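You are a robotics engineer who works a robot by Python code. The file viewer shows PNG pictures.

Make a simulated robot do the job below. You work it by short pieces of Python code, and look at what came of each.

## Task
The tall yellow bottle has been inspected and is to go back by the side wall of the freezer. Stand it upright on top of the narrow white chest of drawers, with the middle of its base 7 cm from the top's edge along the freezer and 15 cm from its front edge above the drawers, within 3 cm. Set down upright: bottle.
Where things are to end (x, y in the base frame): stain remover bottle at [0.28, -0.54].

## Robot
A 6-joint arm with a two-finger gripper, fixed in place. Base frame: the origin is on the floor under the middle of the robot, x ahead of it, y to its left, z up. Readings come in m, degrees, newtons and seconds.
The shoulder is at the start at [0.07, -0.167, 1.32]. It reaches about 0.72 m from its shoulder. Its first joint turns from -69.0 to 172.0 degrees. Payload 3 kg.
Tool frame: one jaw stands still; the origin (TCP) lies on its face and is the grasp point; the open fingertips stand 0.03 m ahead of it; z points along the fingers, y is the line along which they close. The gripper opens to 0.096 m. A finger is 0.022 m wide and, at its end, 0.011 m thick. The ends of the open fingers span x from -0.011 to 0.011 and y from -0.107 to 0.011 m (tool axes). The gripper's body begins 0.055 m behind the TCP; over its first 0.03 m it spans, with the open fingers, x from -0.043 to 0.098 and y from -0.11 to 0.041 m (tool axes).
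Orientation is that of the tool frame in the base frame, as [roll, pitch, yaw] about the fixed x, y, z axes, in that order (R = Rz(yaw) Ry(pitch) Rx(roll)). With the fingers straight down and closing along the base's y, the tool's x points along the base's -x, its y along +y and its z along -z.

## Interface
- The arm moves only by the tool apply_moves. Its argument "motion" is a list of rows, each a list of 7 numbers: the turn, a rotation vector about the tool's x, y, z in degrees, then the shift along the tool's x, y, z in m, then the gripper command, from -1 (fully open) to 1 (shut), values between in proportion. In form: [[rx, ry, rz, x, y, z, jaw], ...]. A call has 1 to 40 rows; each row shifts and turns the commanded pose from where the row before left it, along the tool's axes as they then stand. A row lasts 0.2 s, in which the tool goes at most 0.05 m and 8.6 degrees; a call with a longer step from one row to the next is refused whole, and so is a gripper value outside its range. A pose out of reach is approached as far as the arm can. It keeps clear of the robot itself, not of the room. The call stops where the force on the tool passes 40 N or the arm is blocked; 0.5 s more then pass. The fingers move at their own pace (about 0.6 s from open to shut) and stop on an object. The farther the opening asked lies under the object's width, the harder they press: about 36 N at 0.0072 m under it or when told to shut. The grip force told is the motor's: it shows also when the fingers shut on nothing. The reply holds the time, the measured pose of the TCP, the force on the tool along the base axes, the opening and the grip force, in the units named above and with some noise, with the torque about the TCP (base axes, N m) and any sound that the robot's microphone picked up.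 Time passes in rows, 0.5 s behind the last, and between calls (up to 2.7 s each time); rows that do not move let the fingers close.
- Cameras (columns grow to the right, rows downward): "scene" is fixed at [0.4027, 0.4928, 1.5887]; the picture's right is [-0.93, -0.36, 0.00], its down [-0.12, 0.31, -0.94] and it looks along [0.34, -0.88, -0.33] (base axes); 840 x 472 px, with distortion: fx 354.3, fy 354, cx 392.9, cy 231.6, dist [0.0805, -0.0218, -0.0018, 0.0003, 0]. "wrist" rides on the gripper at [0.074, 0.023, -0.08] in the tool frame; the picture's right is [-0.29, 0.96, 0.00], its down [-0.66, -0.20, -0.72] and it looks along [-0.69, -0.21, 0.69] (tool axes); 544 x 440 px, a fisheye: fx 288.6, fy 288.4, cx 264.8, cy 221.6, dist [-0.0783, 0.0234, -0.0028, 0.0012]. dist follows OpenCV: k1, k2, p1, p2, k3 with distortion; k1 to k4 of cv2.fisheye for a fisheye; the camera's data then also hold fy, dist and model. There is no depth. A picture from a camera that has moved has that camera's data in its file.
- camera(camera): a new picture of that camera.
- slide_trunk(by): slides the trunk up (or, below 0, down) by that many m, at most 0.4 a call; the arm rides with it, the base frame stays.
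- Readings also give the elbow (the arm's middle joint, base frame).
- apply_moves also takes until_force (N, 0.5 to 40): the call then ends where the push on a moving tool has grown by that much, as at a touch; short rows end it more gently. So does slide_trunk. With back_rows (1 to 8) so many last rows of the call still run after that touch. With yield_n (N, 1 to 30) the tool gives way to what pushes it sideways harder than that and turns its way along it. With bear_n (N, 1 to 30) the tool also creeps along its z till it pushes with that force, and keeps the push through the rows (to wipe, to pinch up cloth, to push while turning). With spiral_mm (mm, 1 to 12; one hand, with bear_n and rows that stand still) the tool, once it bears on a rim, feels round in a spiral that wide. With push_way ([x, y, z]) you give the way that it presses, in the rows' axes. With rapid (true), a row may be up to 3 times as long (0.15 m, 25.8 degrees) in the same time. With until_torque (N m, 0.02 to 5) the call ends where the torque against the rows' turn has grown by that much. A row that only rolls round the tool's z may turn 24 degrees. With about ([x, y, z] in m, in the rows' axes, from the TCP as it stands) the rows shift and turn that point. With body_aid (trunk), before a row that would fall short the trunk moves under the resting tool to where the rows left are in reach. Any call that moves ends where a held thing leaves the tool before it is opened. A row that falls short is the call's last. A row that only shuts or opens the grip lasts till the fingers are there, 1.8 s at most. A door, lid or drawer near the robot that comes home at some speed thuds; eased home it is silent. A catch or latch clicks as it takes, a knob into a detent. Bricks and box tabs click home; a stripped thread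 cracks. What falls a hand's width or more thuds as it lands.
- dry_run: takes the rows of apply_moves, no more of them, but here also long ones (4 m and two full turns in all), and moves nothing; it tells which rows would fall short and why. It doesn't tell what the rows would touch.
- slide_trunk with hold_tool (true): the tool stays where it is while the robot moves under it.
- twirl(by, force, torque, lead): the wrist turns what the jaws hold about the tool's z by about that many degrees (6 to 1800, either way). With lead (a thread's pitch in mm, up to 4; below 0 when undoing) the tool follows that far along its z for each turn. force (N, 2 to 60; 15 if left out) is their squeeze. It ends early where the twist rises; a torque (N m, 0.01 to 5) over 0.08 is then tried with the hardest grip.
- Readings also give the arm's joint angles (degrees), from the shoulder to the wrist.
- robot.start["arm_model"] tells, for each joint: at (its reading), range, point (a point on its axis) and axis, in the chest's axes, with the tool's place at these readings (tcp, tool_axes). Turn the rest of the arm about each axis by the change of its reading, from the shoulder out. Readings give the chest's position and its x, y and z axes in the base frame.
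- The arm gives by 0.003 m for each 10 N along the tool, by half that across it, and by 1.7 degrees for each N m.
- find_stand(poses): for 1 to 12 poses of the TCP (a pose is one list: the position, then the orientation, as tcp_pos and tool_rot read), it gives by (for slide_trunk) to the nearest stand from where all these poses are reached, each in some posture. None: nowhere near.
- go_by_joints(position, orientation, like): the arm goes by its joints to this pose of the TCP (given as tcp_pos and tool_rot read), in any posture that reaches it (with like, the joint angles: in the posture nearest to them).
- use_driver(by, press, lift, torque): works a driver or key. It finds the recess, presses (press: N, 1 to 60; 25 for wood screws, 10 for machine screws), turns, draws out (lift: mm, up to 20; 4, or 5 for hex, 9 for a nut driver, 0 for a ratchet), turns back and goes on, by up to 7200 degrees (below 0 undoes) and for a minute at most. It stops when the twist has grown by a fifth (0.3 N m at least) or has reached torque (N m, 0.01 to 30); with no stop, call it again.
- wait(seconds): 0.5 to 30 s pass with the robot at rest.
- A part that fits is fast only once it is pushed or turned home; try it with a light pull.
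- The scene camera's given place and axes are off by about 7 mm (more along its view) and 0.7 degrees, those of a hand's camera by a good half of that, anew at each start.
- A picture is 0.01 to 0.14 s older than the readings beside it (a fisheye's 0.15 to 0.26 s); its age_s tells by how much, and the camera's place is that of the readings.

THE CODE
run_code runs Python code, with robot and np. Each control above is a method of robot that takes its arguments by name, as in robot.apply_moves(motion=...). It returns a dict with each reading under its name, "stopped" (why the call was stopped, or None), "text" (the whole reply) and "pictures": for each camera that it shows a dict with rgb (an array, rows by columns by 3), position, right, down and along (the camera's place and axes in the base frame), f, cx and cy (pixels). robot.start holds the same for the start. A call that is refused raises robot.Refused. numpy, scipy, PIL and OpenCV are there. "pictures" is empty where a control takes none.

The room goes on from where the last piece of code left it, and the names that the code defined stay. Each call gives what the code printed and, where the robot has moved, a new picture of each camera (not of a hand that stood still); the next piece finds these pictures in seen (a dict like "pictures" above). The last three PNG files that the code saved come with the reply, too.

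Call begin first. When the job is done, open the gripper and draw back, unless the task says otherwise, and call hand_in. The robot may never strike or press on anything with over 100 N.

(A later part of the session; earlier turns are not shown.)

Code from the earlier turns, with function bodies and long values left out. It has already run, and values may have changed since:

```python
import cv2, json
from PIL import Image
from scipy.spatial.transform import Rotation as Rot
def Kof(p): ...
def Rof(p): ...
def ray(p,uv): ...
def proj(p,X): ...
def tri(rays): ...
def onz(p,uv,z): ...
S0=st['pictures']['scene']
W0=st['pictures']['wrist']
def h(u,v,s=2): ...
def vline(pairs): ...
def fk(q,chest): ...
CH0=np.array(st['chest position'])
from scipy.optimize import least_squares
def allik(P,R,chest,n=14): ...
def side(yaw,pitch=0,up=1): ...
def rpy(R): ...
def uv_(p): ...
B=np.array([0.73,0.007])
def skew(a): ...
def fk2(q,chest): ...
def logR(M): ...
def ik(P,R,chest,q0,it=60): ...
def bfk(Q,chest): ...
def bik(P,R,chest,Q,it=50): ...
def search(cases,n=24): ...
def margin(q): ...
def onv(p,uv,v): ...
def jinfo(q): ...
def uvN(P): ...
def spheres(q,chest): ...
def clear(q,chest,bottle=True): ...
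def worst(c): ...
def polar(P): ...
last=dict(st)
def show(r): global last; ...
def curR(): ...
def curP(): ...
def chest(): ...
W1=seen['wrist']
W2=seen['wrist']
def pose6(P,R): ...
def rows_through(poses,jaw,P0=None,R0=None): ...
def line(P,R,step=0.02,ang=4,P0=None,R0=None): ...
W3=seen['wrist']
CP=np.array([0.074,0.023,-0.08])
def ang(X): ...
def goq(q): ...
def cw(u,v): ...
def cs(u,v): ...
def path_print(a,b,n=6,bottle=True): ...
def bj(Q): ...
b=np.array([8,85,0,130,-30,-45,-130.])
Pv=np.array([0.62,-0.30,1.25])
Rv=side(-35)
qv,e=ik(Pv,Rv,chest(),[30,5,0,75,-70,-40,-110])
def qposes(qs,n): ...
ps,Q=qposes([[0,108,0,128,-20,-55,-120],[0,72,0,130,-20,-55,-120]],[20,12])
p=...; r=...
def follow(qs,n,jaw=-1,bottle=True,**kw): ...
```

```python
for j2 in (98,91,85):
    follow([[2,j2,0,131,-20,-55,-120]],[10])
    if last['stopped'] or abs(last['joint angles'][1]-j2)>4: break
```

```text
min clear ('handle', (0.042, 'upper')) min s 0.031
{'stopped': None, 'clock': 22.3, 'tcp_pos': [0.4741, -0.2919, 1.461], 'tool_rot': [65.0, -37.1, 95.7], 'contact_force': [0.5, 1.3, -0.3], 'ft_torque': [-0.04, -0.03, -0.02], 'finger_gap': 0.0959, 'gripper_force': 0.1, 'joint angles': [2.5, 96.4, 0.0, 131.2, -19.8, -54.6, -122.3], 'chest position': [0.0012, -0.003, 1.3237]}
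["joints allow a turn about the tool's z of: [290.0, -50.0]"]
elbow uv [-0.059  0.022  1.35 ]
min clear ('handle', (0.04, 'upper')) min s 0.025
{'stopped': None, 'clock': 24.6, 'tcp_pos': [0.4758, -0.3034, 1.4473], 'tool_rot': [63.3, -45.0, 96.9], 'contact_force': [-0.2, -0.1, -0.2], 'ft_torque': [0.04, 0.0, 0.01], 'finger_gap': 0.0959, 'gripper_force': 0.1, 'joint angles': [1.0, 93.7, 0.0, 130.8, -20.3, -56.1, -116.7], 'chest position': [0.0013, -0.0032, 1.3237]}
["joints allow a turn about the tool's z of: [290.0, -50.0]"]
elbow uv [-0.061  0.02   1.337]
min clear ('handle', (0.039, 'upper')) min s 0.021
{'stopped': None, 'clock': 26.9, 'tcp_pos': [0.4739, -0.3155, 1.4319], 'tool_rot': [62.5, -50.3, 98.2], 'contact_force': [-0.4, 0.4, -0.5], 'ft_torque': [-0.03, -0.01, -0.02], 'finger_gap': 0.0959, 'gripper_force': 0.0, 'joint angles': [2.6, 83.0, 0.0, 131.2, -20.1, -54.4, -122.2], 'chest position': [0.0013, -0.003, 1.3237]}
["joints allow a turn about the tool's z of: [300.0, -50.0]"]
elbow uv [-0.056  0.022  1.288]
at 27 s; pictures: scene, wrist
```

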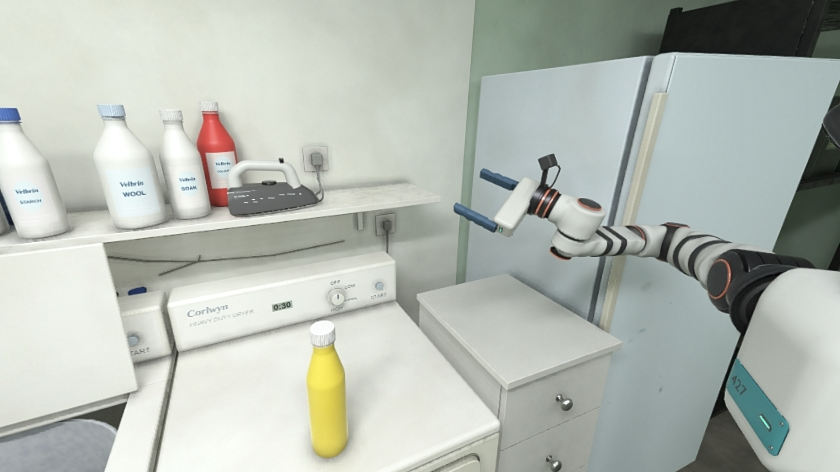

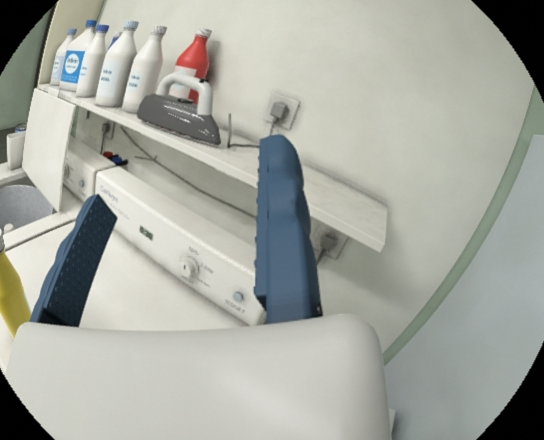

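```python
follow([[3,75,0,131,-20,-55,-120]],[10])
Pv=np.array([0.60,-0.31,1.27]);Rv=side(-35)
qv,e=ik(Pv,Rv,chest(),[30,5,0,75,-70,-40,-110]);path_print(np.array(last['joint angles']),qv,8)
try: goq(qv)
except robot.Refused as ex: print('refused',ex)
```

```text
min clear ('handle', (0.041, 'upper')) min s 0.012
{'stopped': None, 'clock': 29.1, 'tcp_pos': [0.4755, -0.3304, 1.4136], 'tool_rot': [58.3, -59.8, 102.3], 'contact_force': [0.4, -0.3, 0.6], 'ft_torque': [0.03, 0.0, -0.03], 'finger_gap': 0.0959, 'gripper_force': 0.1, 'joint angles': [4.0, 73.0, 0.0, 130.7, -19.5, -53.9, -122.8], 'chest position': [0.0014, -0.0031, 1.3237]}
["joints allow a turn about the tool's z of: [300.0, -50.0]"]
elbow uv [-0.061  0.035  1.245]
0.12 [   8.   64.    0.  126.  -24.  -53. -125.] [ 0.48  -0.361  1.404] -0.001 ('handle', (0.057, 'upper'))
0.25 [  11.   55.    0.  121.  -28.  -52. -127.] [ 0.486 -0.387  1.391] -0.016 ('handle', (0.074, 'upper'))
0.38 [  15.   46.    0.  116.  -32.  -51. -129.] [ 0.495 -0.405  1.372] -0.034 ('handle', (0.099, 'upper'))
0.5 [  18.   36.    0.  111.  -36.  -50. -131.] [ 0.509 -0.411  1.348] -0.054 ('chest', (0.087, 'upper'))
0.62 [  22.   27.    0.  106.  -40.  -49. -133.] [ 0.528 -0.405  1.323] -0.064 ('chest', (0.081, 'upper'))
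0.75 [  25.   18.    0.  101.  -44.  -49. -135.] [ 0.55  -0.387  1.3  ] -0.063 ('chest', (0.084, 'upper'))
0.88 [  29.    9.    0.   96.  -48.  -48. -137.] [ 0.575 -0.355  1.282] -0.062 ('chest', (0.092, 'elbow'))
1.0 [  33.   -0.    0.   91.  -52.  -47. -139.] [ 0.6  -0.31  1.27] -0.06 ('chest', (0.105, 'elbow'))
{'stopped': None, 'clock': 32.3, 'tcp_pos': [0.5992, -0.3124, 1.2747], 'tool_rot': [-39.4, -89.8, -175.9], 'contact_force': [0.8, -0.4, 0.3], 'ft_torque': [-0.01, -0.01, -0.01], 'finger_gap': 0.0959, 'gripper_force': 0.1, 'joint angles': [32.2, 0.1, 0.0, 91.1, -52.2, -46.7, -138.5], 'chest position': [0.0013, -0.0014, 1.3252]}
elbow uv [-0.149  0.303  1.115]
at 32 s; pictures: scene, wrist
```

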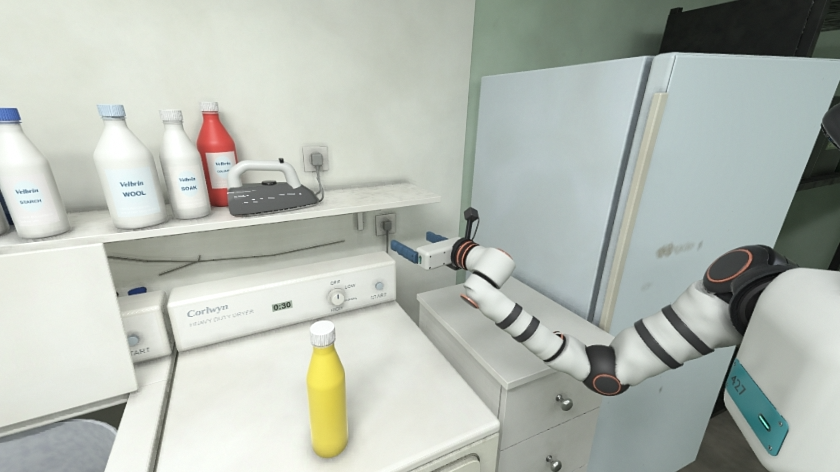

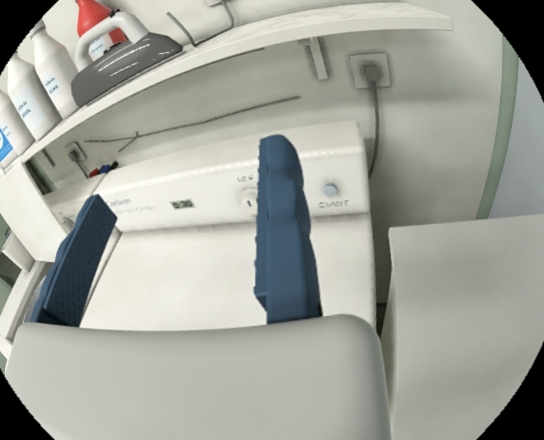

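```python
W5=seen['wrist']
def rays(p,UV):
    pts=np.array(UV,float).reshape(-1,1,2)
    n=(cv2.fisheye.undistortPoints(pts,Kof(p),np.array(p['dist'],float)) if p['model']=='fisheye' else cv2.undistortPoints(pts,Kof(p),np.array(p['dist'],float))).reshape(-1,2)
    d=np.c_[n,np.ones(len(n))]@Rof(p).T;return d/np.linalg.norm(d,axis=1)[:,None]
def ymask(p,s=4):
    im=cv2.resize(p['rgb'],None,fx=s,fy=s,interpolation=cv2.INTER_CUBIC).astype(float)
    y=((im[...,0]+im[...,1])/2-im[...,2])/((im[...,0]+im[...,1])/2+10)
    m=(y>0.30)&(im[...,1]>0.8*im[...,0])&(im[...,0]>60)
    n,lab,stt,_=cv2.connectedComponentsWithStats(m.astype(np.uint8));k=1+stt[1:,4].argmax();return lab==k
def azr(p,s=4):
    m=ymask(p,s);v,u=np.nonzero(m);d=rays(p,np.c_[(u+.5)/s-.5,(v+.5)/s-.5]);az=np.arctan2(d[:,1],d[:,0])
    return np.percentile(az,0.3),np.percentile(az,99.7)
A=[];b=[]
for n,p in [('S0',S0),('W0',W0),('W1',W1),('W2',W2),('W3',W3)]:
    a0,a1=azr(p);c=(a0+a1)/2;dist=np.linalg.norm(B-p['position'][:2]);nn=np.array([-np.sin(c),np.cos(c)])
    print(n,p['position'],np.degrees(c).round(2),'dia',round(2*dist*np.sin((a1-a0)/2),4),'off',round(nn@(B-p['position'][:2]),4));A.append(nn);b.append(nn@p['position'][:2])
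print(np.linalg.lstsq(np.array(A),np.array(b),rcond=None)[0])
X,e=tri([ray(S0,h(645,655)),ray(W0,h(927,558)),ray(W1,(353,103)),ray(W2,(257,73)),ray(W3,(168,96))]);print(X,np.round(e,4))
for n,px in [('shoulder front',(280+360/8,300+705/8)),('base front',(280+390/8,300+1262/8))]:
    o,d=ray(S0,px);s=(np.linalg.norm(B-o[:2])-0.033)/np.linalg.norm(d[:2]);print(n,o+s*d)
```

```text
S0 [0.4027 0.4928 1.5887] -55.84 dia 0.0704 off -0.002
W0 [ 0.2801 -0.2234  1.3937] 27.52 dia 0.0717 off -0.0035
W1 [ 0.2635 -0.2066  1.4046] 24.99 dia 0.0714 off -0.0035
W2 [ 0.2804 -0.1915  1.4151] 24.41 dia 0.0719 off -0.0051
W3 [ 0.2705 -0.1301  1.3923] 17.01 dia 0.0725 off -0.0033
[0.7296 0.011 ]
[0.7287 0.0087 1.1915] [0.0064 0.0015 0.0041 0.0032 0.0013]
shoulder front [0.7148 0.0366 1.0878]
base front [0.7161 0.0374 0.9175]
at 32 s; pictures: none, as the robot has not moved
```

```python
B=np.array([0.730,0.010])
print(last['trunk travel left (down, up)'])
show(robot.slide_trunk(by=0.036))
def simrows(ps,bottle=True,every=3):
    qc=np.array(last['joint angles']);pc,rc,_,_=fk2(qc,chest());dp=curP()-pc;q=qc
    for i,(P,R) in enumerate(ps):
        q,e=ik(P-dp,R,chest(),q)
        if i%every==every-1 or i==len(ps)-1: print(i,P.round(3),q.round(0),round(e,4),round(jinfo(q),3),worst(clear(q,chest(),bottle)))
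P1=np.array([0.69,-0.045,1.24]);R1=side(-2)
ps=line(P1,R1,step=0.015);simrows(ps)
ps2=line(np.array([0.73,-0.038,1.20]),side(-1),step=0.01,P0=P1,R0=R1);simrows(ps+ps2,every=100)
print(robot.dry_run(motion=rows_through(ps+ps2,-1))['text'])
```

```text
[-0.897, 0.043]
{'stopped': None, 'clock': 33.4, 'tcp_pos': [0.5996, -0.3147, 1.3116], 'tool_rot': [-43.7, -89.8, -171.5], 'contact_force': [0.3, 0.0, 0.0], 'ft_torque': [-0.05, -0.02, 0.01], 'finger_gap': 0.0959, 'gripper_force': 0.0, 'joint angles': [32.6, 0.1, 0.0, 91.1, -51.9, -46.9, -139.0], 'chest position': [0.0019, -0.0008, 1.3587]}
2 [ 0.613 -0.274  1.301] [  32.   -6.    0.   89.  -54.  -42. -140.] 0.0 -0.054 ('chest', (0.144, 'elbow'))
5 [ 0.627 -0.234  1.29 ] [  32.  -11.    0.   87.  -56.  -38. -141.] 0.0 -0.048 ('bottle', (0.126, 'body'))
8 [ 0.64  -0.193  1.279] [  32.  -15.    0.   83.  -58.  -33. -141.] 0.0 -0.041 ('bottle', (0.095, 'body'))
11 [ 0.654 -0.153  1.269] [  33.  -18.    0.   78.  -61.  -28. -139.] 0.0 -0.035 ('bottle', (0.064, 'finger'))
14 [ 0.667 -0.112  1.258] [  34.  -21.    0.   71.  -65.  -23. -135.] 0.0 -0.028 ('bottle', (0.044, 'finger'))
17 [ 0.681 -0.072  1.247] [  36.  -22.    0.   63.  -72.  -19. -127.] 0.0 -0.023 ('bottle', (0.033, 'finger'))
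19 [ 0.69  -0.045  1.24 ] [  39.  -22.    0.   57.  -80.  -15. -117.] 0.0 -0.019 ('bottle', (0.029, 'finger'))
25 [ 0.73  -0.038  1.2  ] [  51.  -12.    0.   30. -133.  -14.  -54.] 0.0 -0.023 ('bottle', (0.002, 'finger'))
would fall short: row 9, 10, 11, 12, 13, 14, 15, 16, 17, 18, 19, 20 (row 9: the arm would meet the robot's body; short by 0.008 m and 1.0 degrees; another posture of the arm reaches the last pose; with body_aid the robot looks for a place from which the rows are in reach)
at 33 s; pictures: scene, wrist
```

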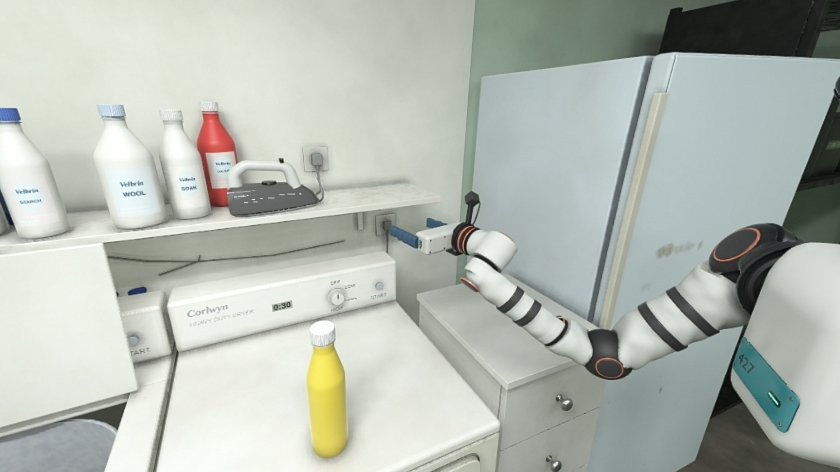

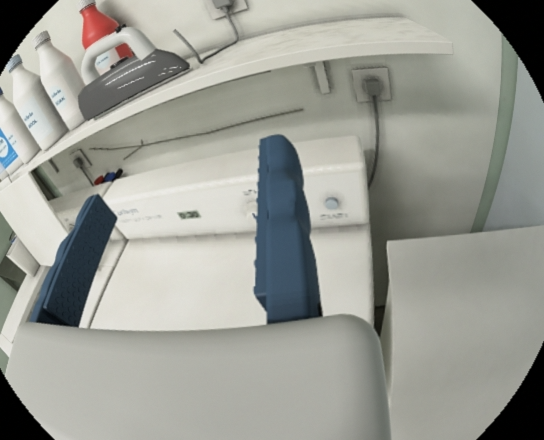

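```python
qc=np.array(last['joint angles']);pc,rc,_,_=fk2(qc,chest());dp=curP()-pc;print(dp)
keys=[(rel,yaw) for rel in [-0.12,-0.14,-0.16,-0.18,-0.20] for yaw in [-3,0,3,6,12,18,24]]
cases=[(np.r_[B,1.36+rel]+side(y)[:,1]*0.04-dp+(CH0-chest())*[1,1,0],side(y),1.36) for rel,y in keys]
for k,c,out in zip(keys,cases,search(cases,60)):
    for q in out:
        if q[1]>-14 and q[4]<0: print(k,q.round(0),round(jinfo(q),3))
```

```text
[ 0.     -0.0049  0.0039]
(-0.12, 3) [  51.  -14.    0.   36. -113.   -8.  -76.] -0.014
(-0.12, 6) [  52.  -12.    0.   36. -120.   -4.  -67.] -0.009
(-0.12, 18) [  56.  -13.    0.   29.  -65.    8. -122.] 0.012
(-0.12, 24) [  61.  -10.    0.   21.  -66.   16. -121.] 0.017
(-0.14, 0) [  51.  -13.    0.   33. -124.  -12.  -64.] -0.02
(-0.14, 3) [  51.  -11.    0.   34. -130.   -8.  -57.] -0.016
(-0.14, 6) [  51.   -9.    0.   37. -147.   -2.  -38.] -0.008
(-0.14, 24) [  62.  -11.    0.   15.  -52.   18. -135.] 0.014
(-0.16, -3) [  52.  -13.    0.   27. -131.  -18.  -57.] -0.025
(-0.16, 0) [  52.  -12.    0.   29. -136.  -13.  -51.] -0.022
(-0.16, 3) [  51.  -10.    0.   32. -145.   -9.  -41.] -0.018
(-0.18, -3) [  54.  -12.    0.   21. -140.  -20.  -45.] -0.023
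(-0.18, 0) [  53.  -11.    0.   24. -147.  -16.  -39.] -0.024
(-0.18, 3) [  53.   -9.    0.   27. -157.  -11.  -28.] -0.022
(-0.2, 0) [  58.  -10.    0.   12. -157.  -22.  -27.] -0.009
at 33 s; pictures: none, as the robot has not moved
```

```python
def chain(wps,step=0.015,ang=3):
    P0,R0=curP(),curR();out=[]
    for P,R in wps:
        P=np.array(P,float);out+=line(P,R,step,ang,P0,R0);P0,R0=P,R
    return out
wps=[([0.69,-0.23,1.25],side(-20)),([0.722,-0.13,1.228],side(-7)),([0.732,-0.036,1.223],side(3)),([0.732,-0.036,1.195],side(2))]
ps=chain(wps);simrows(ps,every=2)
print(robot.dry_run(motion=rows_through(ps,-1))['text'])
```

```text
1 [ 0.618 -0.298  1.299] [  33.   -2.    0.   87.  -53.  -43. -137.] 0.0 -0.055 ('chest', (0.136, 'elbow'))
3 [ 0.636 -0.281  1.287] [  34.   -3.    0.   82.  -55.  -38. -134.] 0.0 -0.049 ('chest', (0.134, 'elbow'))
5 [ 0.654 -0.264  1.275] [  36.   -4.    0.   76.  -58.  -34. -131.] 0.0 -0.043 ('bottle', (0.129, 'body'))
7 [ 0.672 -0.247  1.262] [  37.   -4.    0.   70.  -61.  -30. -126.] 0.0 -0.037 ('bottle', (0.107, 'body'))
9 [ 0.69 -0.23  1.25] [  40.   -4.    0.   62.  -66.  -25. -119.] 0.0 -0.031 ('bottle', (0.086, 'body'))
11 [ 0.698 -0.205  1.244] [  40.   -6.    0.   59.  -70.  -22. -117.] 0.0 -0.027 ('bottle', (0.065, 'body'))
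13 [ 0.706 -0.18   1.239] [  41.   -7.    0.   56.  -74.  -19. -113.] 0.0 -0.023 ('bottle', (0.044, 'body'))
15 [ 0.714 -0.155  1.234] [  43.   -8.    0.   51.  -80.  -16. -106.] 0.0 -0.02 ('bottle', (0.027, 'body'))
17 [ 0.722 -0.13   1.228] [ 45.  -9.   0.  46. -90. -13. -96.] 0.0 -0.017 ('bottle', (0.014, 'body'))
19 [ 0.725 -0.103  1.227] [ 46. -10.   0.  44. -97. -11. -90.] 0.0 -0.016 ('bottle', (0.013, 'finger'))
21 [ 0.728 -0.076  1.225] [  47.  -11.    0.   41. -106.  -10.  -81.] 0.0 -0.015 ('bottle', (0.011, 'finger'))
23 [ 0.731 -0.049  1.224] [  49.  -11.    0.   37. -118.   -8.  -69.] 0.0 -0.014 ('bottle', (0.012, 'finger'))
25 [ 0.732 -0.036  1.209] [  51.  -10.    0.   34. -136.   -8.  -50.] 0.0 -0.016 ('bottle', (0.001, 'finger'))
26 [ 0.732 -0.036  1.195] [  51.  -10.    0.   31. -144.  -10.  -41.] 0.0 -0.019 ('bottle', (0.0, 'finger'))
every row is in reach
at 33 s; pictures: scene, wrist
```

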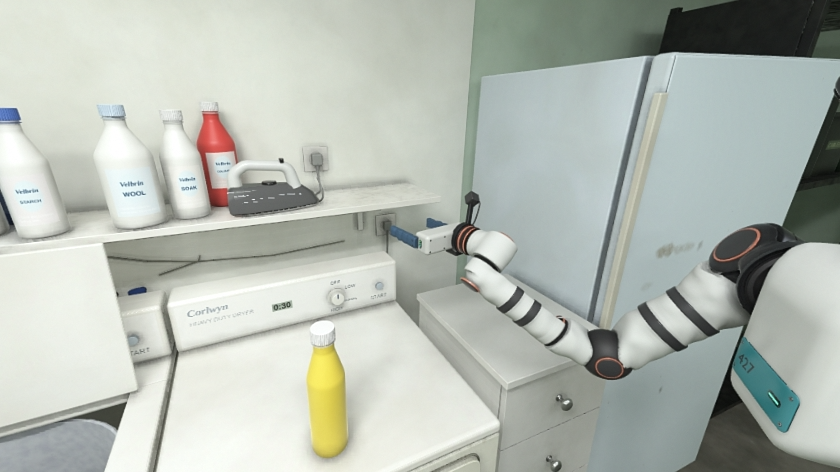

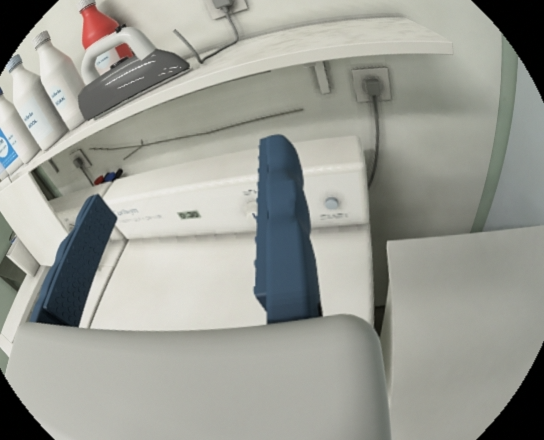

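```python
ps=chain([([0.69,-0.23,1.252],side(-20)),([0.712,-0.16,1.238],side(-10))])
show(robot.apply_moves(motion=rows_through(ps,-1)))
```

```text
{'stopped': None, 'clock': 37.5, 'tcp_pos': [0.7099, -0.1567, 1.2364], 'tool_rot': [149.4, -89.6, 20.7], 'contact_force': [-0.3, -0.8, 0.3], 'ft_torque': [0.02, -0.02, -0.02], 'finger_gap': 0.0959, 'gripper_force': 0.1, 'joint angles': [42.0, -8.8, 0.0, 54.2, -73.0, -16.5, -114.7], 'chest position': [0.0013, -0.0024, 1.3587]}
["joints allow a turn about the tool's z of: [290.0, -60.0]"]
at 38 s; pictures: scene, wrist
```

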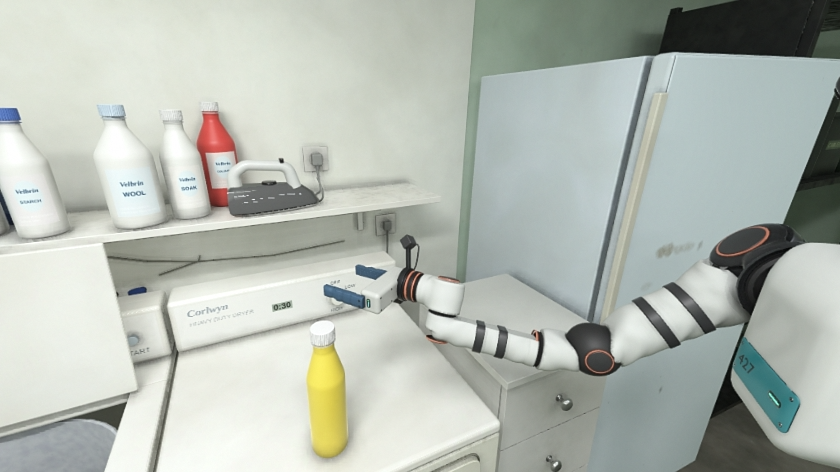

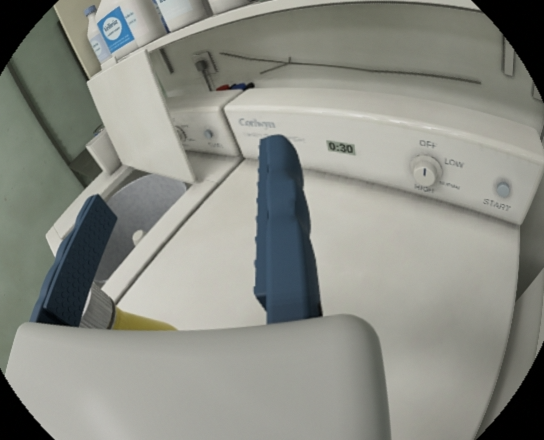

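```python
def overlay(p,C,z0,name,s=3,crop=None):
    im=cv2.resize(p['rgb'],None,fx=s,fy=s,interpolation=cv2.INTER_CUBIC);t=np.linspace(0,2*np.pi,48)
    for r,z in [(0.035,0.012),(0.035,0.178),(0.0225,0.255),(0.0225,0.282)]:
        X=np.c_[C[0]+r*np.cos(t),C[1]+r*np.sin(t),np.full(48,z0+z)]
        for u in (proj(p,X)+.5)*s-.5: cv2.circle(im,(int(u[0]),int(u[1])),1,(255,0,0),-1)
    for y in (0,-0.096):
        u=(proj(p,curP()+curR()@[0,y,0.03])[0]+.5)*s-.5;cv2.circle(im,(int(u[0]),int(u[1])),3,(255,0,255),-1)
    if crop: im=im[crop[1]*s:crop[3]*s,crop[0]*s:crop[2]*s]
    Image.fromarray(im).save(name)
W6=seen['wrist']
overlay(W6,B,0.91,'a.png',3,(0,110,340,400));overlay(seen['scene'],B,0.91,'b.png',4,(260,230,460,472))
```

```text
at 38 s; pictures: a.png, b.png
```

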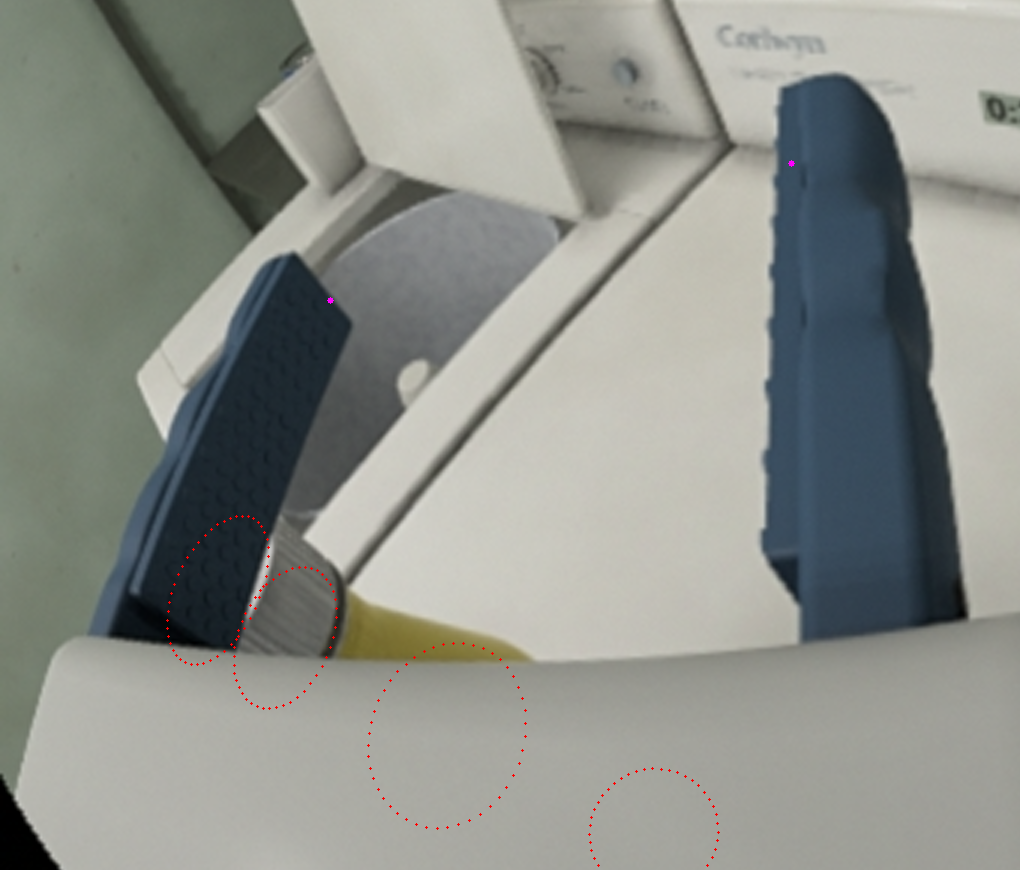

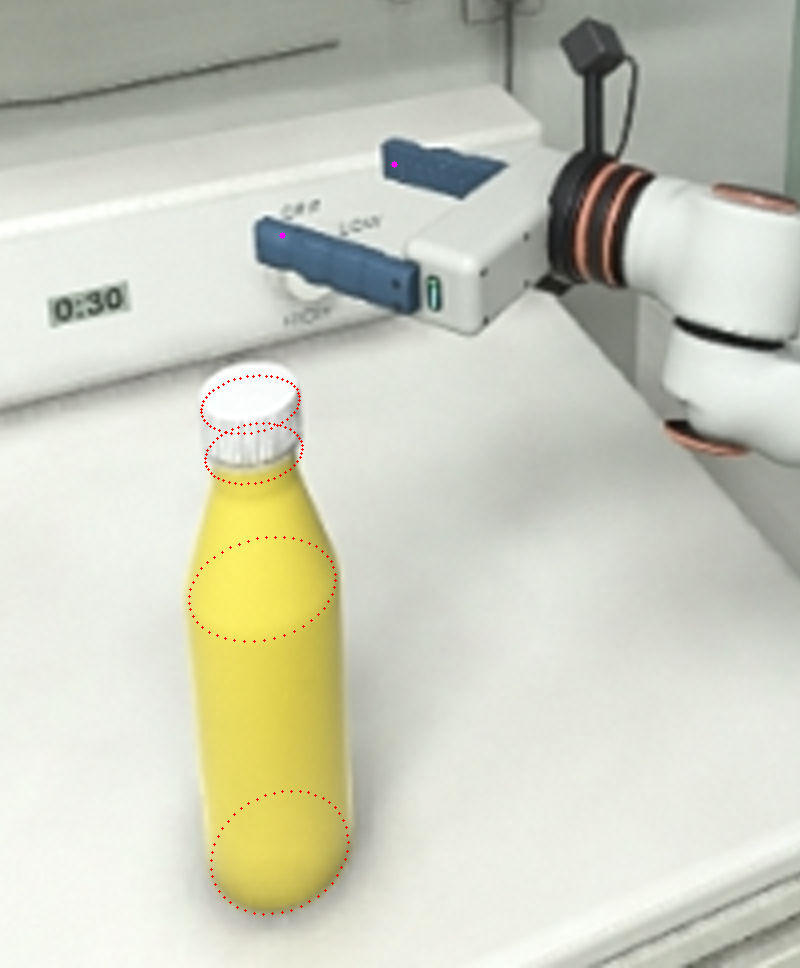

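```python
p_,r_,pts_,ax_=fk2(np.array(last['joint angles']),chest());pts_=pts_+(curP()-p_)
print(ax_[5])
for t in (-0.04,-0.03,0,0.057,0.08,0.09,0.10):
    print(t,((proj(seen['scene'],pts_[5]+t*ax_[5]*-np.sign(ax_[5][2]))[0]-[260,230])*4).round(0))
ps=chain([([0.722,-0.12,1.23],side(-6)),([0.732,-0.037,1.226],side(3))],step=0.01)
print(robot.dry_run(motion=rows_through(ps,-1))['text'])
show(robot.apply_moves(motion=rows_through(ps,-1),until_force=5))
```

```text
[-0.0672 -0.4076  0.9107]
-0.04 [771. 182.]
-0.03 [767. 202.]
0 [754. 262.]
0.057 [731. 377.]
0.08 [722. 423.]
0.09 [718. 444.]
0.1 [713. 464.]
every row is in reach
{'stopped': None, 'clock': 42.8, 'tcp_pos': [0.7327, -0.0367, 1.2284], 'tool_rot': [-44.5, -89.7, -132.5], 'contact_force': [0.4, 0.3, 0.6], 'ft_torque': [-0.04, -0.01, 0.05], 'finger_gap': 0.0959, 'gripper_force': 0.1, 'joint angles': [50.5, -11.4, 0.0, 36.4, -121.8, -6.7, -65.2], 'chest position': [0.0014, -0.002, 1.3587]}
["joints allow a turn about the tool's z of: [240.0, -110.0]"]
at 43 s; pictures: scene, wrist
```

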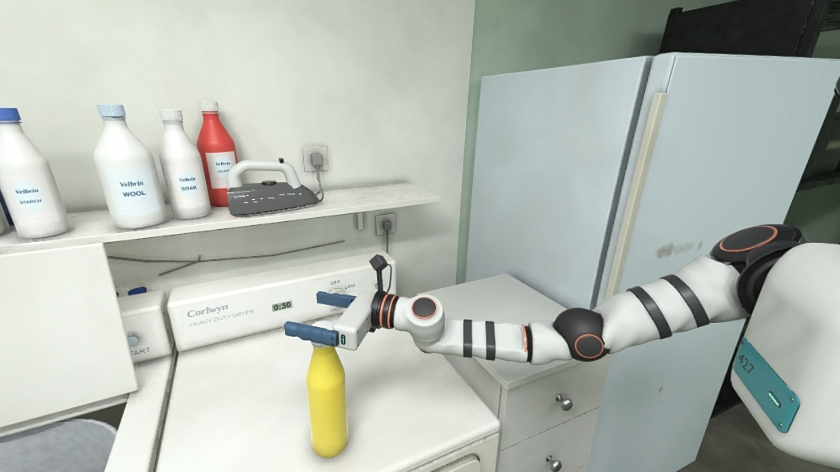

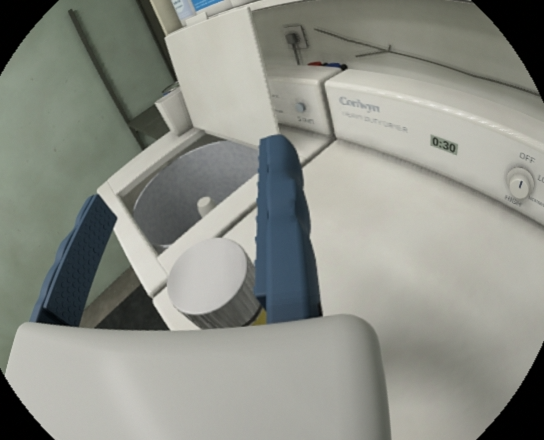

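```python
W7=seen['wrist']
ps=chain([([0.732,-0.037,1.195],side(2))],step=0.005)
show(robot.apply_moves(motion=rows_through(ps,-1),until_force=4))
W8=robot.camera(camera='wrist')['pictures']['wrist']
overlay(W7,B,0.91,'a.png',4,(60,160,320,360));overlay(W8,B,0.91,'b.png',4,(60,130,320,360))
```

```text
{'stopped': None, 'clock': 44.6, 'tcp_pos': [0.7315, -0.0393, 1.1934], 'tool_rot': [-56.1, -89.8, -121.3], 'contact_force': [-0.3, 0.4, -0.1], 'ft_torque': [0.01, 0.0, 0.0], 'finger_gap': 0.0959, 'gripper_force': 0.1, 'joint angles': [50.9, -8.8, 0.0, 32.3, -148.2, -8.3, -37.0], 'chest position': [0.0014, -0.0022, 1.3587]}
["joints allow a turn about the tool's z of: [210.0, -130.0]"]
at 45 s; pictures: scene, wrist, a.png, b.png
```

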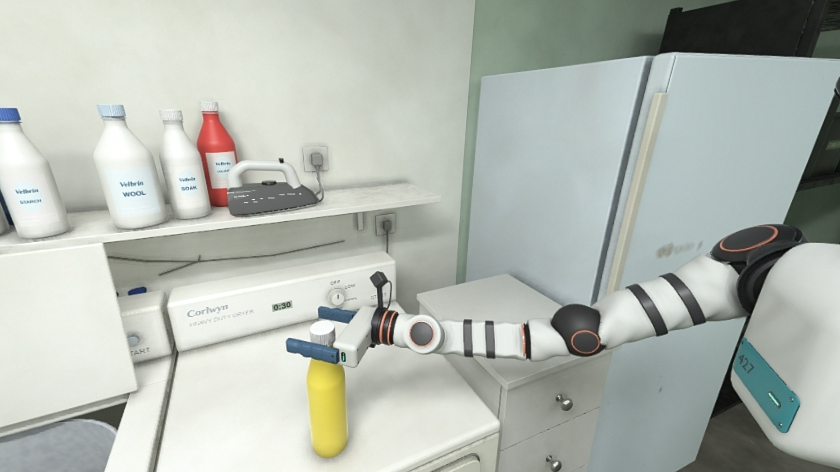

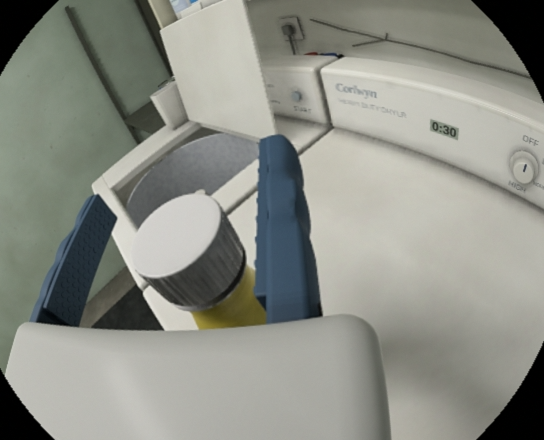

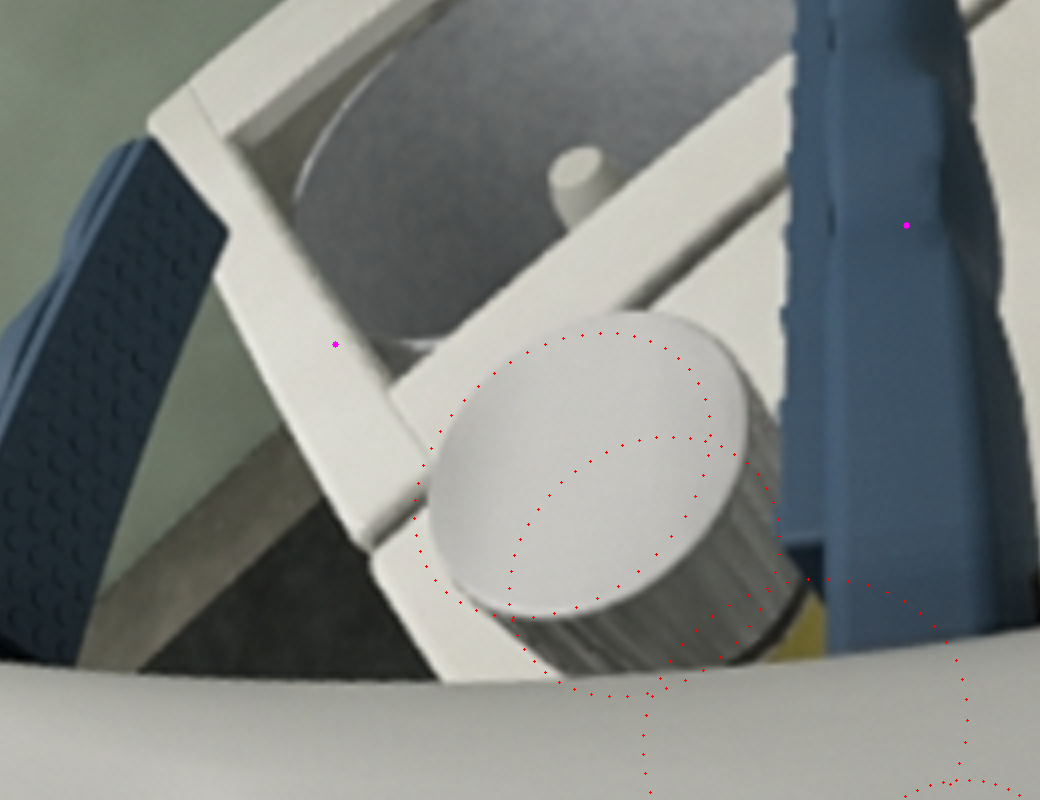

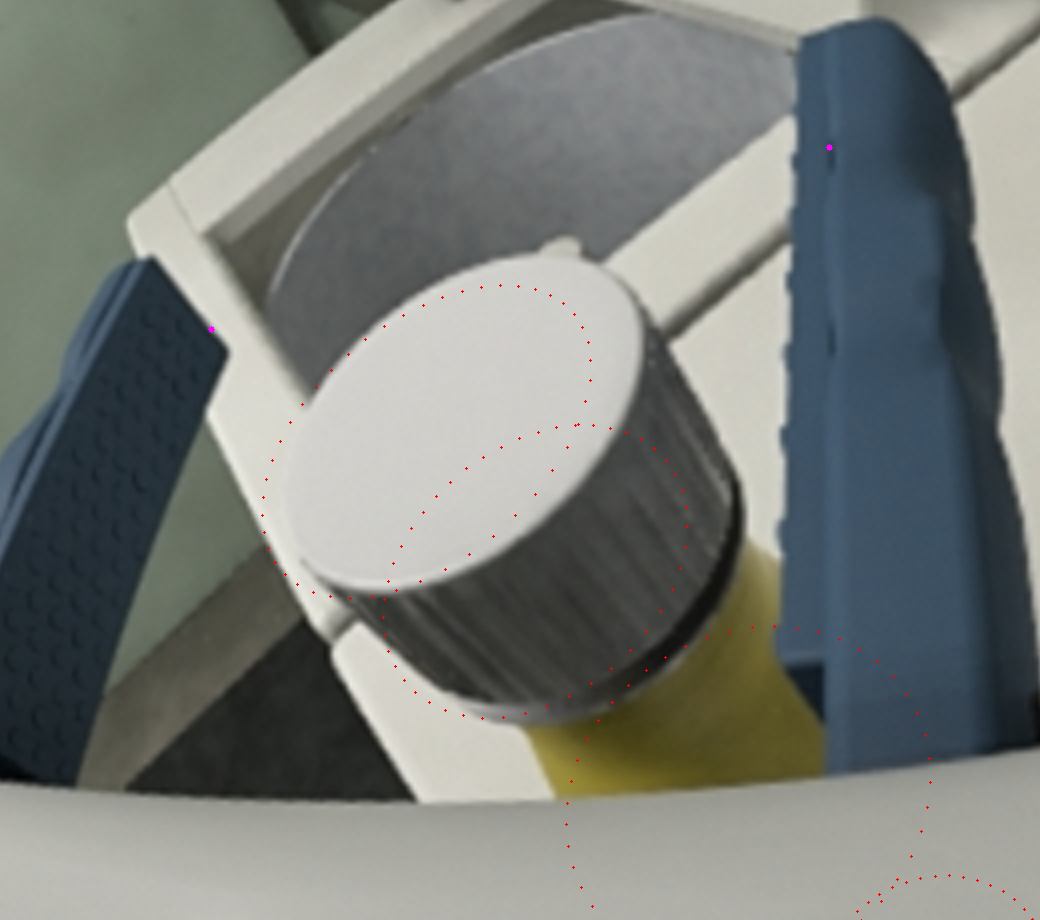

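```python
def c4(u,v,o): return (o[0]+(u+.5)/4-.5,o[1]+(v+.5)/4-.5)
# nominal camera in tool frame, from the readings
Rt=curR();camT=Rt.T@(W8['position']-curP());RcT=Rt.T@Rof(W8);print(camT,RcT.T)
def camtool(x):
    Rc=Rot.from_rotvec(x[3:6]).as_matrix()@RcT;p=dict(W8);p['position']=CP+x[:3];p['right'],p['down'],p['along']=Rc.T;return p
o=(60,130)
obs=[([0.011,0,0.03],c4(798,42,o)),([0.011,-0.096,0.03],c4(152,258,o)),([-0.011,-0.096,0.03],c4(230,350,o))]
def res(x):
    p=camtool(x);r=[(proj(p,X)[0]-uv)/1.0 for X,uv in obs]
    r.append((proj(p,[0.011,0,x[6]])[0]-c4(779,650,o))/1.0)
    return np.r_[np.concatenate(r),x[:3]/0.004,x[3:6]/np.radians(0.5)]
s=least_squares(res,[0,0,0,0,0,0,-0.03],x_scale=0.01);XC=s.x;print(XC,s.fun.round(1))
def fix(p):
    Rt=Rof(p)@RcT.T;Pt=p['position']-Rt@CP;q=camtool(XC);out=dict(p)
    out['position']=Pt+Rt@q['position'];out['right'],out['down'],out['along']=(Rt@Rof(q)).T;return out
e7=[c4(u,v,(60,160)) for u,v in [(640,311),(720,338),(747,420),(715,515),(640,585),(540,616),(455,580),(428,500),(455,412),(540,335)]]
e8=[c4(u,v,o) for u,v in [(540,254),(620,282),(643,345),(610,440),(520,532),(390,592),(312,568),(286,490),(320,388),(420,296)]]
for name,f in [('raw',lambda p:p),('fixed',fix)]:
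    def r2(x):
        out=[]
        for p,e in ((f(W7),e7),(f(W8),e8)):
            for uv in e: out.append(np.linalg.norm(onz(p,uv,x[2])[:2]-x[:2])-x[3])
        return out
    s=least_squares(r2,[0.73,0.01,1.19,0.0225]);print(name,s.x,np.abs(s.fun).max(),'in tool',curR().T@(s.x[:3]-curP()))
```

```text
[ 0.0741  0.0213 -0.0793] [[-0.2939  0.9558 -0.0035]
 [-0.6613 -0.2061 -0.7212]
 [-0.6902 -0.2097  0.6927]]
[-0.0037 -0.0027  0.0019  0.0032 -0.0039 -0.0094 -0.0427] [-0.6 -0.3  0.  -1.1  0.8  1.7  0.   0.  -0.9 -0.7  0.5  0.4 -0.4 -1.1]
raw [0.7327 0.0066 1.1916 0.0243] 0.0010215218997089263 in tool [-0.0019 -0.0458  0.0033]
fixed [0.7333 0.0083 1.1876 0.024 ] 0.0009422858608468636 in tool [-0.006  -0.0474  0.004 ]
at 45 s; pictures: none, as the robot has not moved
```

```python
B=np.array([0.733,0.0078])
print(worst(clear(np.array(last['joint angles']),chest()-[0,0,0.15],False)))
show(robot.slide_trunk(by=-0.15,until_force=4))
```

```text
('dryer', (0.04, 'fore'))
{'stopped': None, 'clock': 54.6, 'tcp_pos': [0.7324, -0.0379, 1.0437], 'tool_rot': [-81.3, -89.6, -96.8], 'contact_force': [0.6, -0.3, 0.0], 'ft_torque': [0.01, 0.03, 0.0], 'finger_gap': 0.0959, 'gripper_force': 0.0, 'joint angles': [51.1, -9.0, 0.0, 31.1, -147.6, -9.5, -37.5], 'chest position': [0.0023, -0.002, 1.2116]}
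at 55 s; pictures: scene, wrist
```

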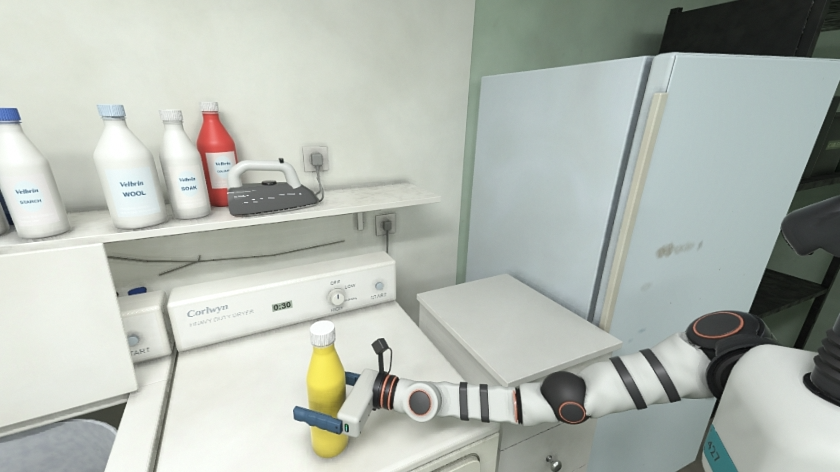

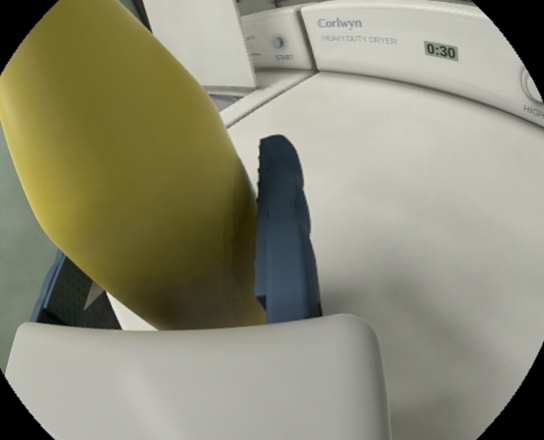

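```python
W9=seen['wrist']
for name,f in [('raw',lambda p:p),('fixed',fix)]:
    p=f(W9);a0,a1=azr(p);c=(a0+a1)/2;dist=np.linalg.norm(B-p['position'][:2]);r=dist*np.sin((a1-a0)/2)
    C=p['position'][:2]+dist*np.array([np.cos(c),np.sin(c)]);t=curR().T@(np.r_[C,curP()[2]]-curP())
    print(name,'r',round(r,4),C,t,'gap to fixed jaw',round(-t[1]-r,4))
Image.fromarray((ymask(W9)[::4,::4]*255).astype(np.uint8)).save('a.png')
```

```text
raw r 0.0397 [0.7331 0.0077] [-0.0003 -0.0455  0.0022] gap to fixed jaw 0.0058
fixed r 0.0387 [0.7324 0.0085] [-0.0003 -0.0463  0.0015] gap to fixed jaw 0.0077
at 55 s; pictures: a.png
```

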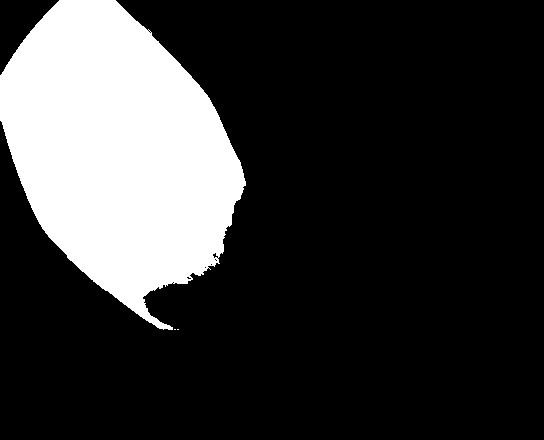

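```python
def jaw(w): return 1-2*w/0.096
show(robot.apply_moves(motion=[[0,0,0,0,-0.0013,0,-1]]*5+[[0,0,0,0,0,0,-1]]*2,until_force=2))
show(robot.apply_moves(motion=[[0,0,0,0,0,0,jaw(w)] for w in (0.090,0.085,0.081,0.077,0.073,0.069,0.065,0.061)]+[[0,0,0,0,0,0,1]]*3))
```

```text
{'stopped': "stopped in row 6: the force on the tool changed by as much as was asked; the commanded pose now lies on the row's line, as far along as the tool got", 'clock': 56.2, 'tcp_pos': [0.7317, -0.0347, 1.0436], 'tool_rot': [-87.0, -89.8, -91.0], 'contact_force': [0.1, -1.4, -1.1], 'ft_torque': [-0.01, 0.0, 0.04], 'finger_gap': 0.0959, 'gripper_force': 0.0, 'joint angles': [51.5, -9.5, 0.0, 30.1, -147.4, -10.2, -37.9], 'chest position': [0.0024, -0.0024, 1.2116]}
["joints allow a turn about the tool's z of: [210.0, -130.0]", "stopped in row 6: the force on the tool changed by as much as was asked; the commanded pose now lies on the row's line, as far along as the tool got"]
{'stopped': None, 'clock': 59.8, 'tcp_pos': [0.732, -0.0351, 1.0434], 'tool_rot': [-96.1, -89.6, -81.9], 'contact_force': [0.0, -1.1, 0.4], 'ft_torque': [0.01, -0.06, 0.03], 'finger_gap': 0.0734, 'gripper_force': 35.7, 'joint angles': [51.6, -9.4, 0.0, 30.0, -147.8, -10.1, -37.4], 'chest position': [0.0024, -0.0023, 1.2116]}
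['mean force: [-0.05, -1.19, -0.11]', "joints allow a turn about the tool's z of: [210.0, -130.0]"]
at 60 s; pictures: scene, wrist
```

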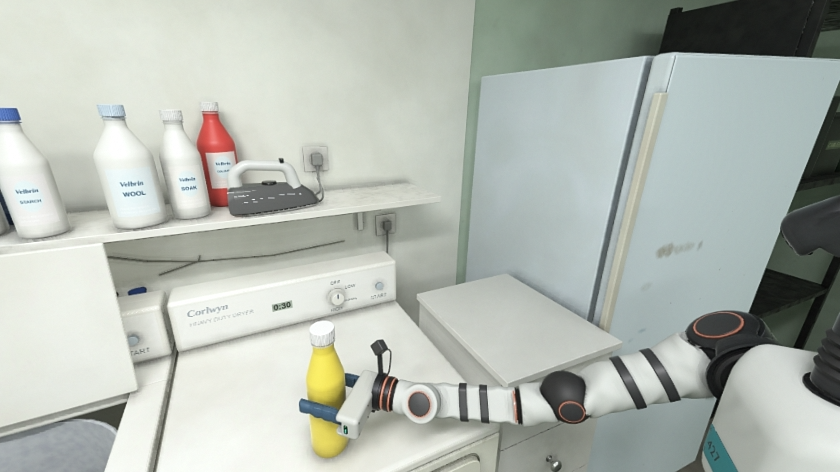

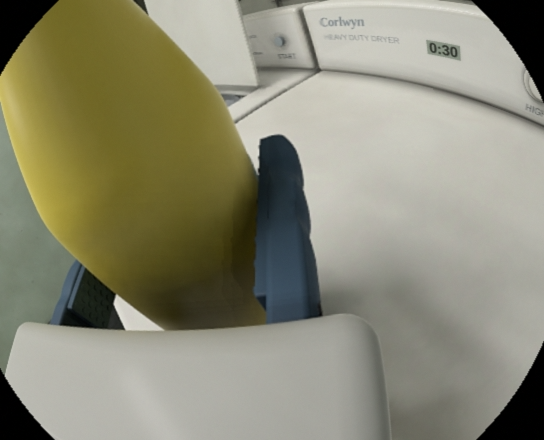

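```python
W10=seen['wrist'];Pg=curP();Rg=curR()
show(robot.slide_trunk(by=0.025))
show(robot.wait(seconds=1.0))
W11=robot.camera(camera='wrist')['pictures']['wrist']
m0=ymask(W10);m1=ymask(W11);print('mask change',(m0^m1)[:700].sum()/m0[:700].sum())
```

```text
{'stopped': None, 'clock': 60.8, 'tcp_pos': [0.7339, -0.0335, 1.0681], 'tool_rot': [171.3, -89.8, 10.7], 'contact_force': [-0.5, 1.2, -6.8], 'ft_torque': [-0.23, -0.05, -0.02], 'finger_gap': 0.0734, 'gripper_force': 34.3, 'joint angles': [51.4, -9.6, 0.0, 30.4, -146.4, -9.9, -39.3], 'chest position': [0.0032, -0.0009, 1.2361]}
{'stopped': None, 'clock': 61.8, 'tcp_pos': [0.7328, -0.0338, 1.0688], 'tool_rot': [-95.3, -89.7, -82.8], 'contact_force': [0.2, 0.5, -6.6], 'ft_torque': [-0.26, -0.02, 0.0], 'finger_gap': 0.0734, 'gripper_force': 35.3, 'joint angles': [51.4, -9.6, 0.0, 30.7, -146.7, -9.9, -38.7], 'chest position': [0.0029, -0.0008, 1.2361]}
['mean force: [-0.15, 0.14, -6.21]']
mask change 0.0018634903457957009
at 62 s; pictures: scene, wrist
```

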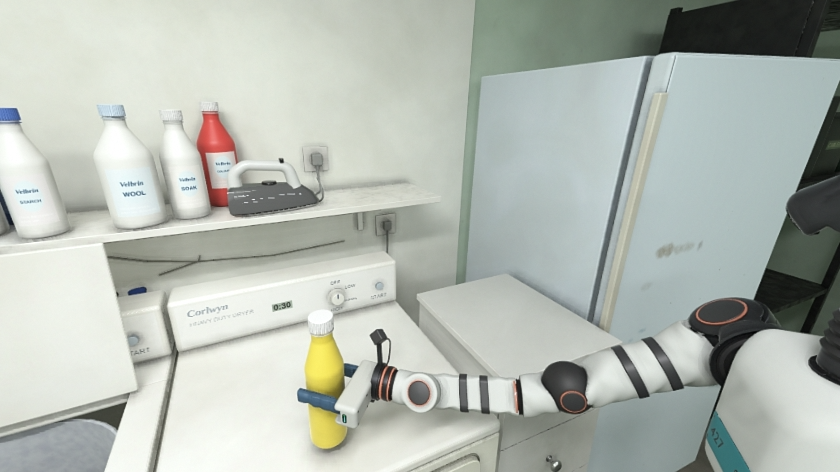

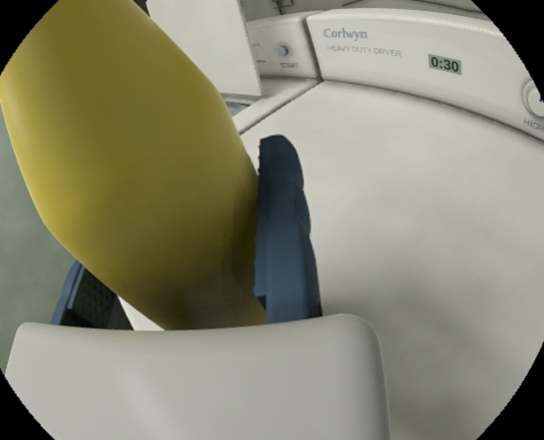

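```python
print(last['trunk travel left (down, up)'])
show(robot.slide_trunk(by=min(0.127,last['trunk travel left (down, up)'][1]-0.002)))
for name,f in [('raw',lambda p:p),('fixed',fix)]:
    X,e=tri([ray(f(W0),h(380,480)),ray(f(W5),(389.5,228))]);print(name,'BL',X,np.round(e,4))
    X,e=tri([ray(f(W0),h(380,480)),ray(f(W5),(389.5,228)),ray(S0,np.array(h(835,590))+[1,3.5])]);print(name,'BL3',X,np.round(e,4))
    for z in (0.98,):
        Rr=np.array([onz(f(W0),h(*px),z)[:2] for px in [(128,20),(110,110),(100,200),(97,290),(101,370)]])
        Ff=np.array([onz(f(W0),h(*px),z)[:2] for px in [(240,2),(340,27),(450,65),(583,121)]])
        print(uvN(np.c_[Rr,np.zeros(5)])[:,:2].round(3).tolist(),uvN(np.c_[Ff,np.zeros(4)])[:,:2].round(3).tolist())
for n,px in [('FL',(1015,770)),('BR',(1014,548)),('BL',(835,590)),('FR',(1245,686))]: print(n,uv_(onz(S0,np.array(h(*px))+[1,3.5],0.98)))
print('given',uv_(np.array([0.28,-0.54,0])))
```

```text
[-0.81, 0.13]
{'stopped': None, 'clock': 63.9, 'tcp_pos': [0.7331, -0.0326, 1.1938], 'tool_rot': [-103.3, -89.7, -74.7], 'contact_force': [0.3, 0.0, -6.3], 'ft_torque': [-0.2, -0.02, -0.01], 'finger_gap': 0.0734, 'gripper_force': 35.1, 'joint angles': [51.4, -9.6, 0.0, 30.6, -146.4, -9.9, -39.1], 'chest position': [0.0033, -0.0014, 1.3623]}
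raw BL [ 0.7057 -0.5374  0.9756] [0.0027 0.0027]
raw BL3 [ 0.7085 -0.5404  0.9699] [0.0028 0.0035 0.0024]
[[0.028, -0.008], [0.112, -0.006], [0.205, -0.003], [0.313, -0.0], [0.431, 0.003]] [[-0.004, 0.096], [-0.005, 0.184], [-0.005, 0.272], [-0.009, 0.376]]
fixed BL [ 0.6956 -0.5235  0.9939] [0.0018 0.0018]
fixed BL3 [ 0.7061 -0.5333  0.9767] [0.0047 0.0042 0.0044]
[[0.037, -0.005], [0.121, -0.002], [0.214, 0.002], [0.323, 0.005], [0.441, 0.009]] [[0.004, 0.099], [0.002, 0.186], [0.001, 0.274], [-0.004, 0.377]]
FL [-0.0046  0.384   0.98  ]
BR [0.4372 0.0082 0.98  ]
BL [0.4297 0.3887 0.98  ]
FR [0.0016 0.0032 0.98  ]
given [0.1492 0.0736 0.    ]
at 64 s; pictures: scene, wrist
```

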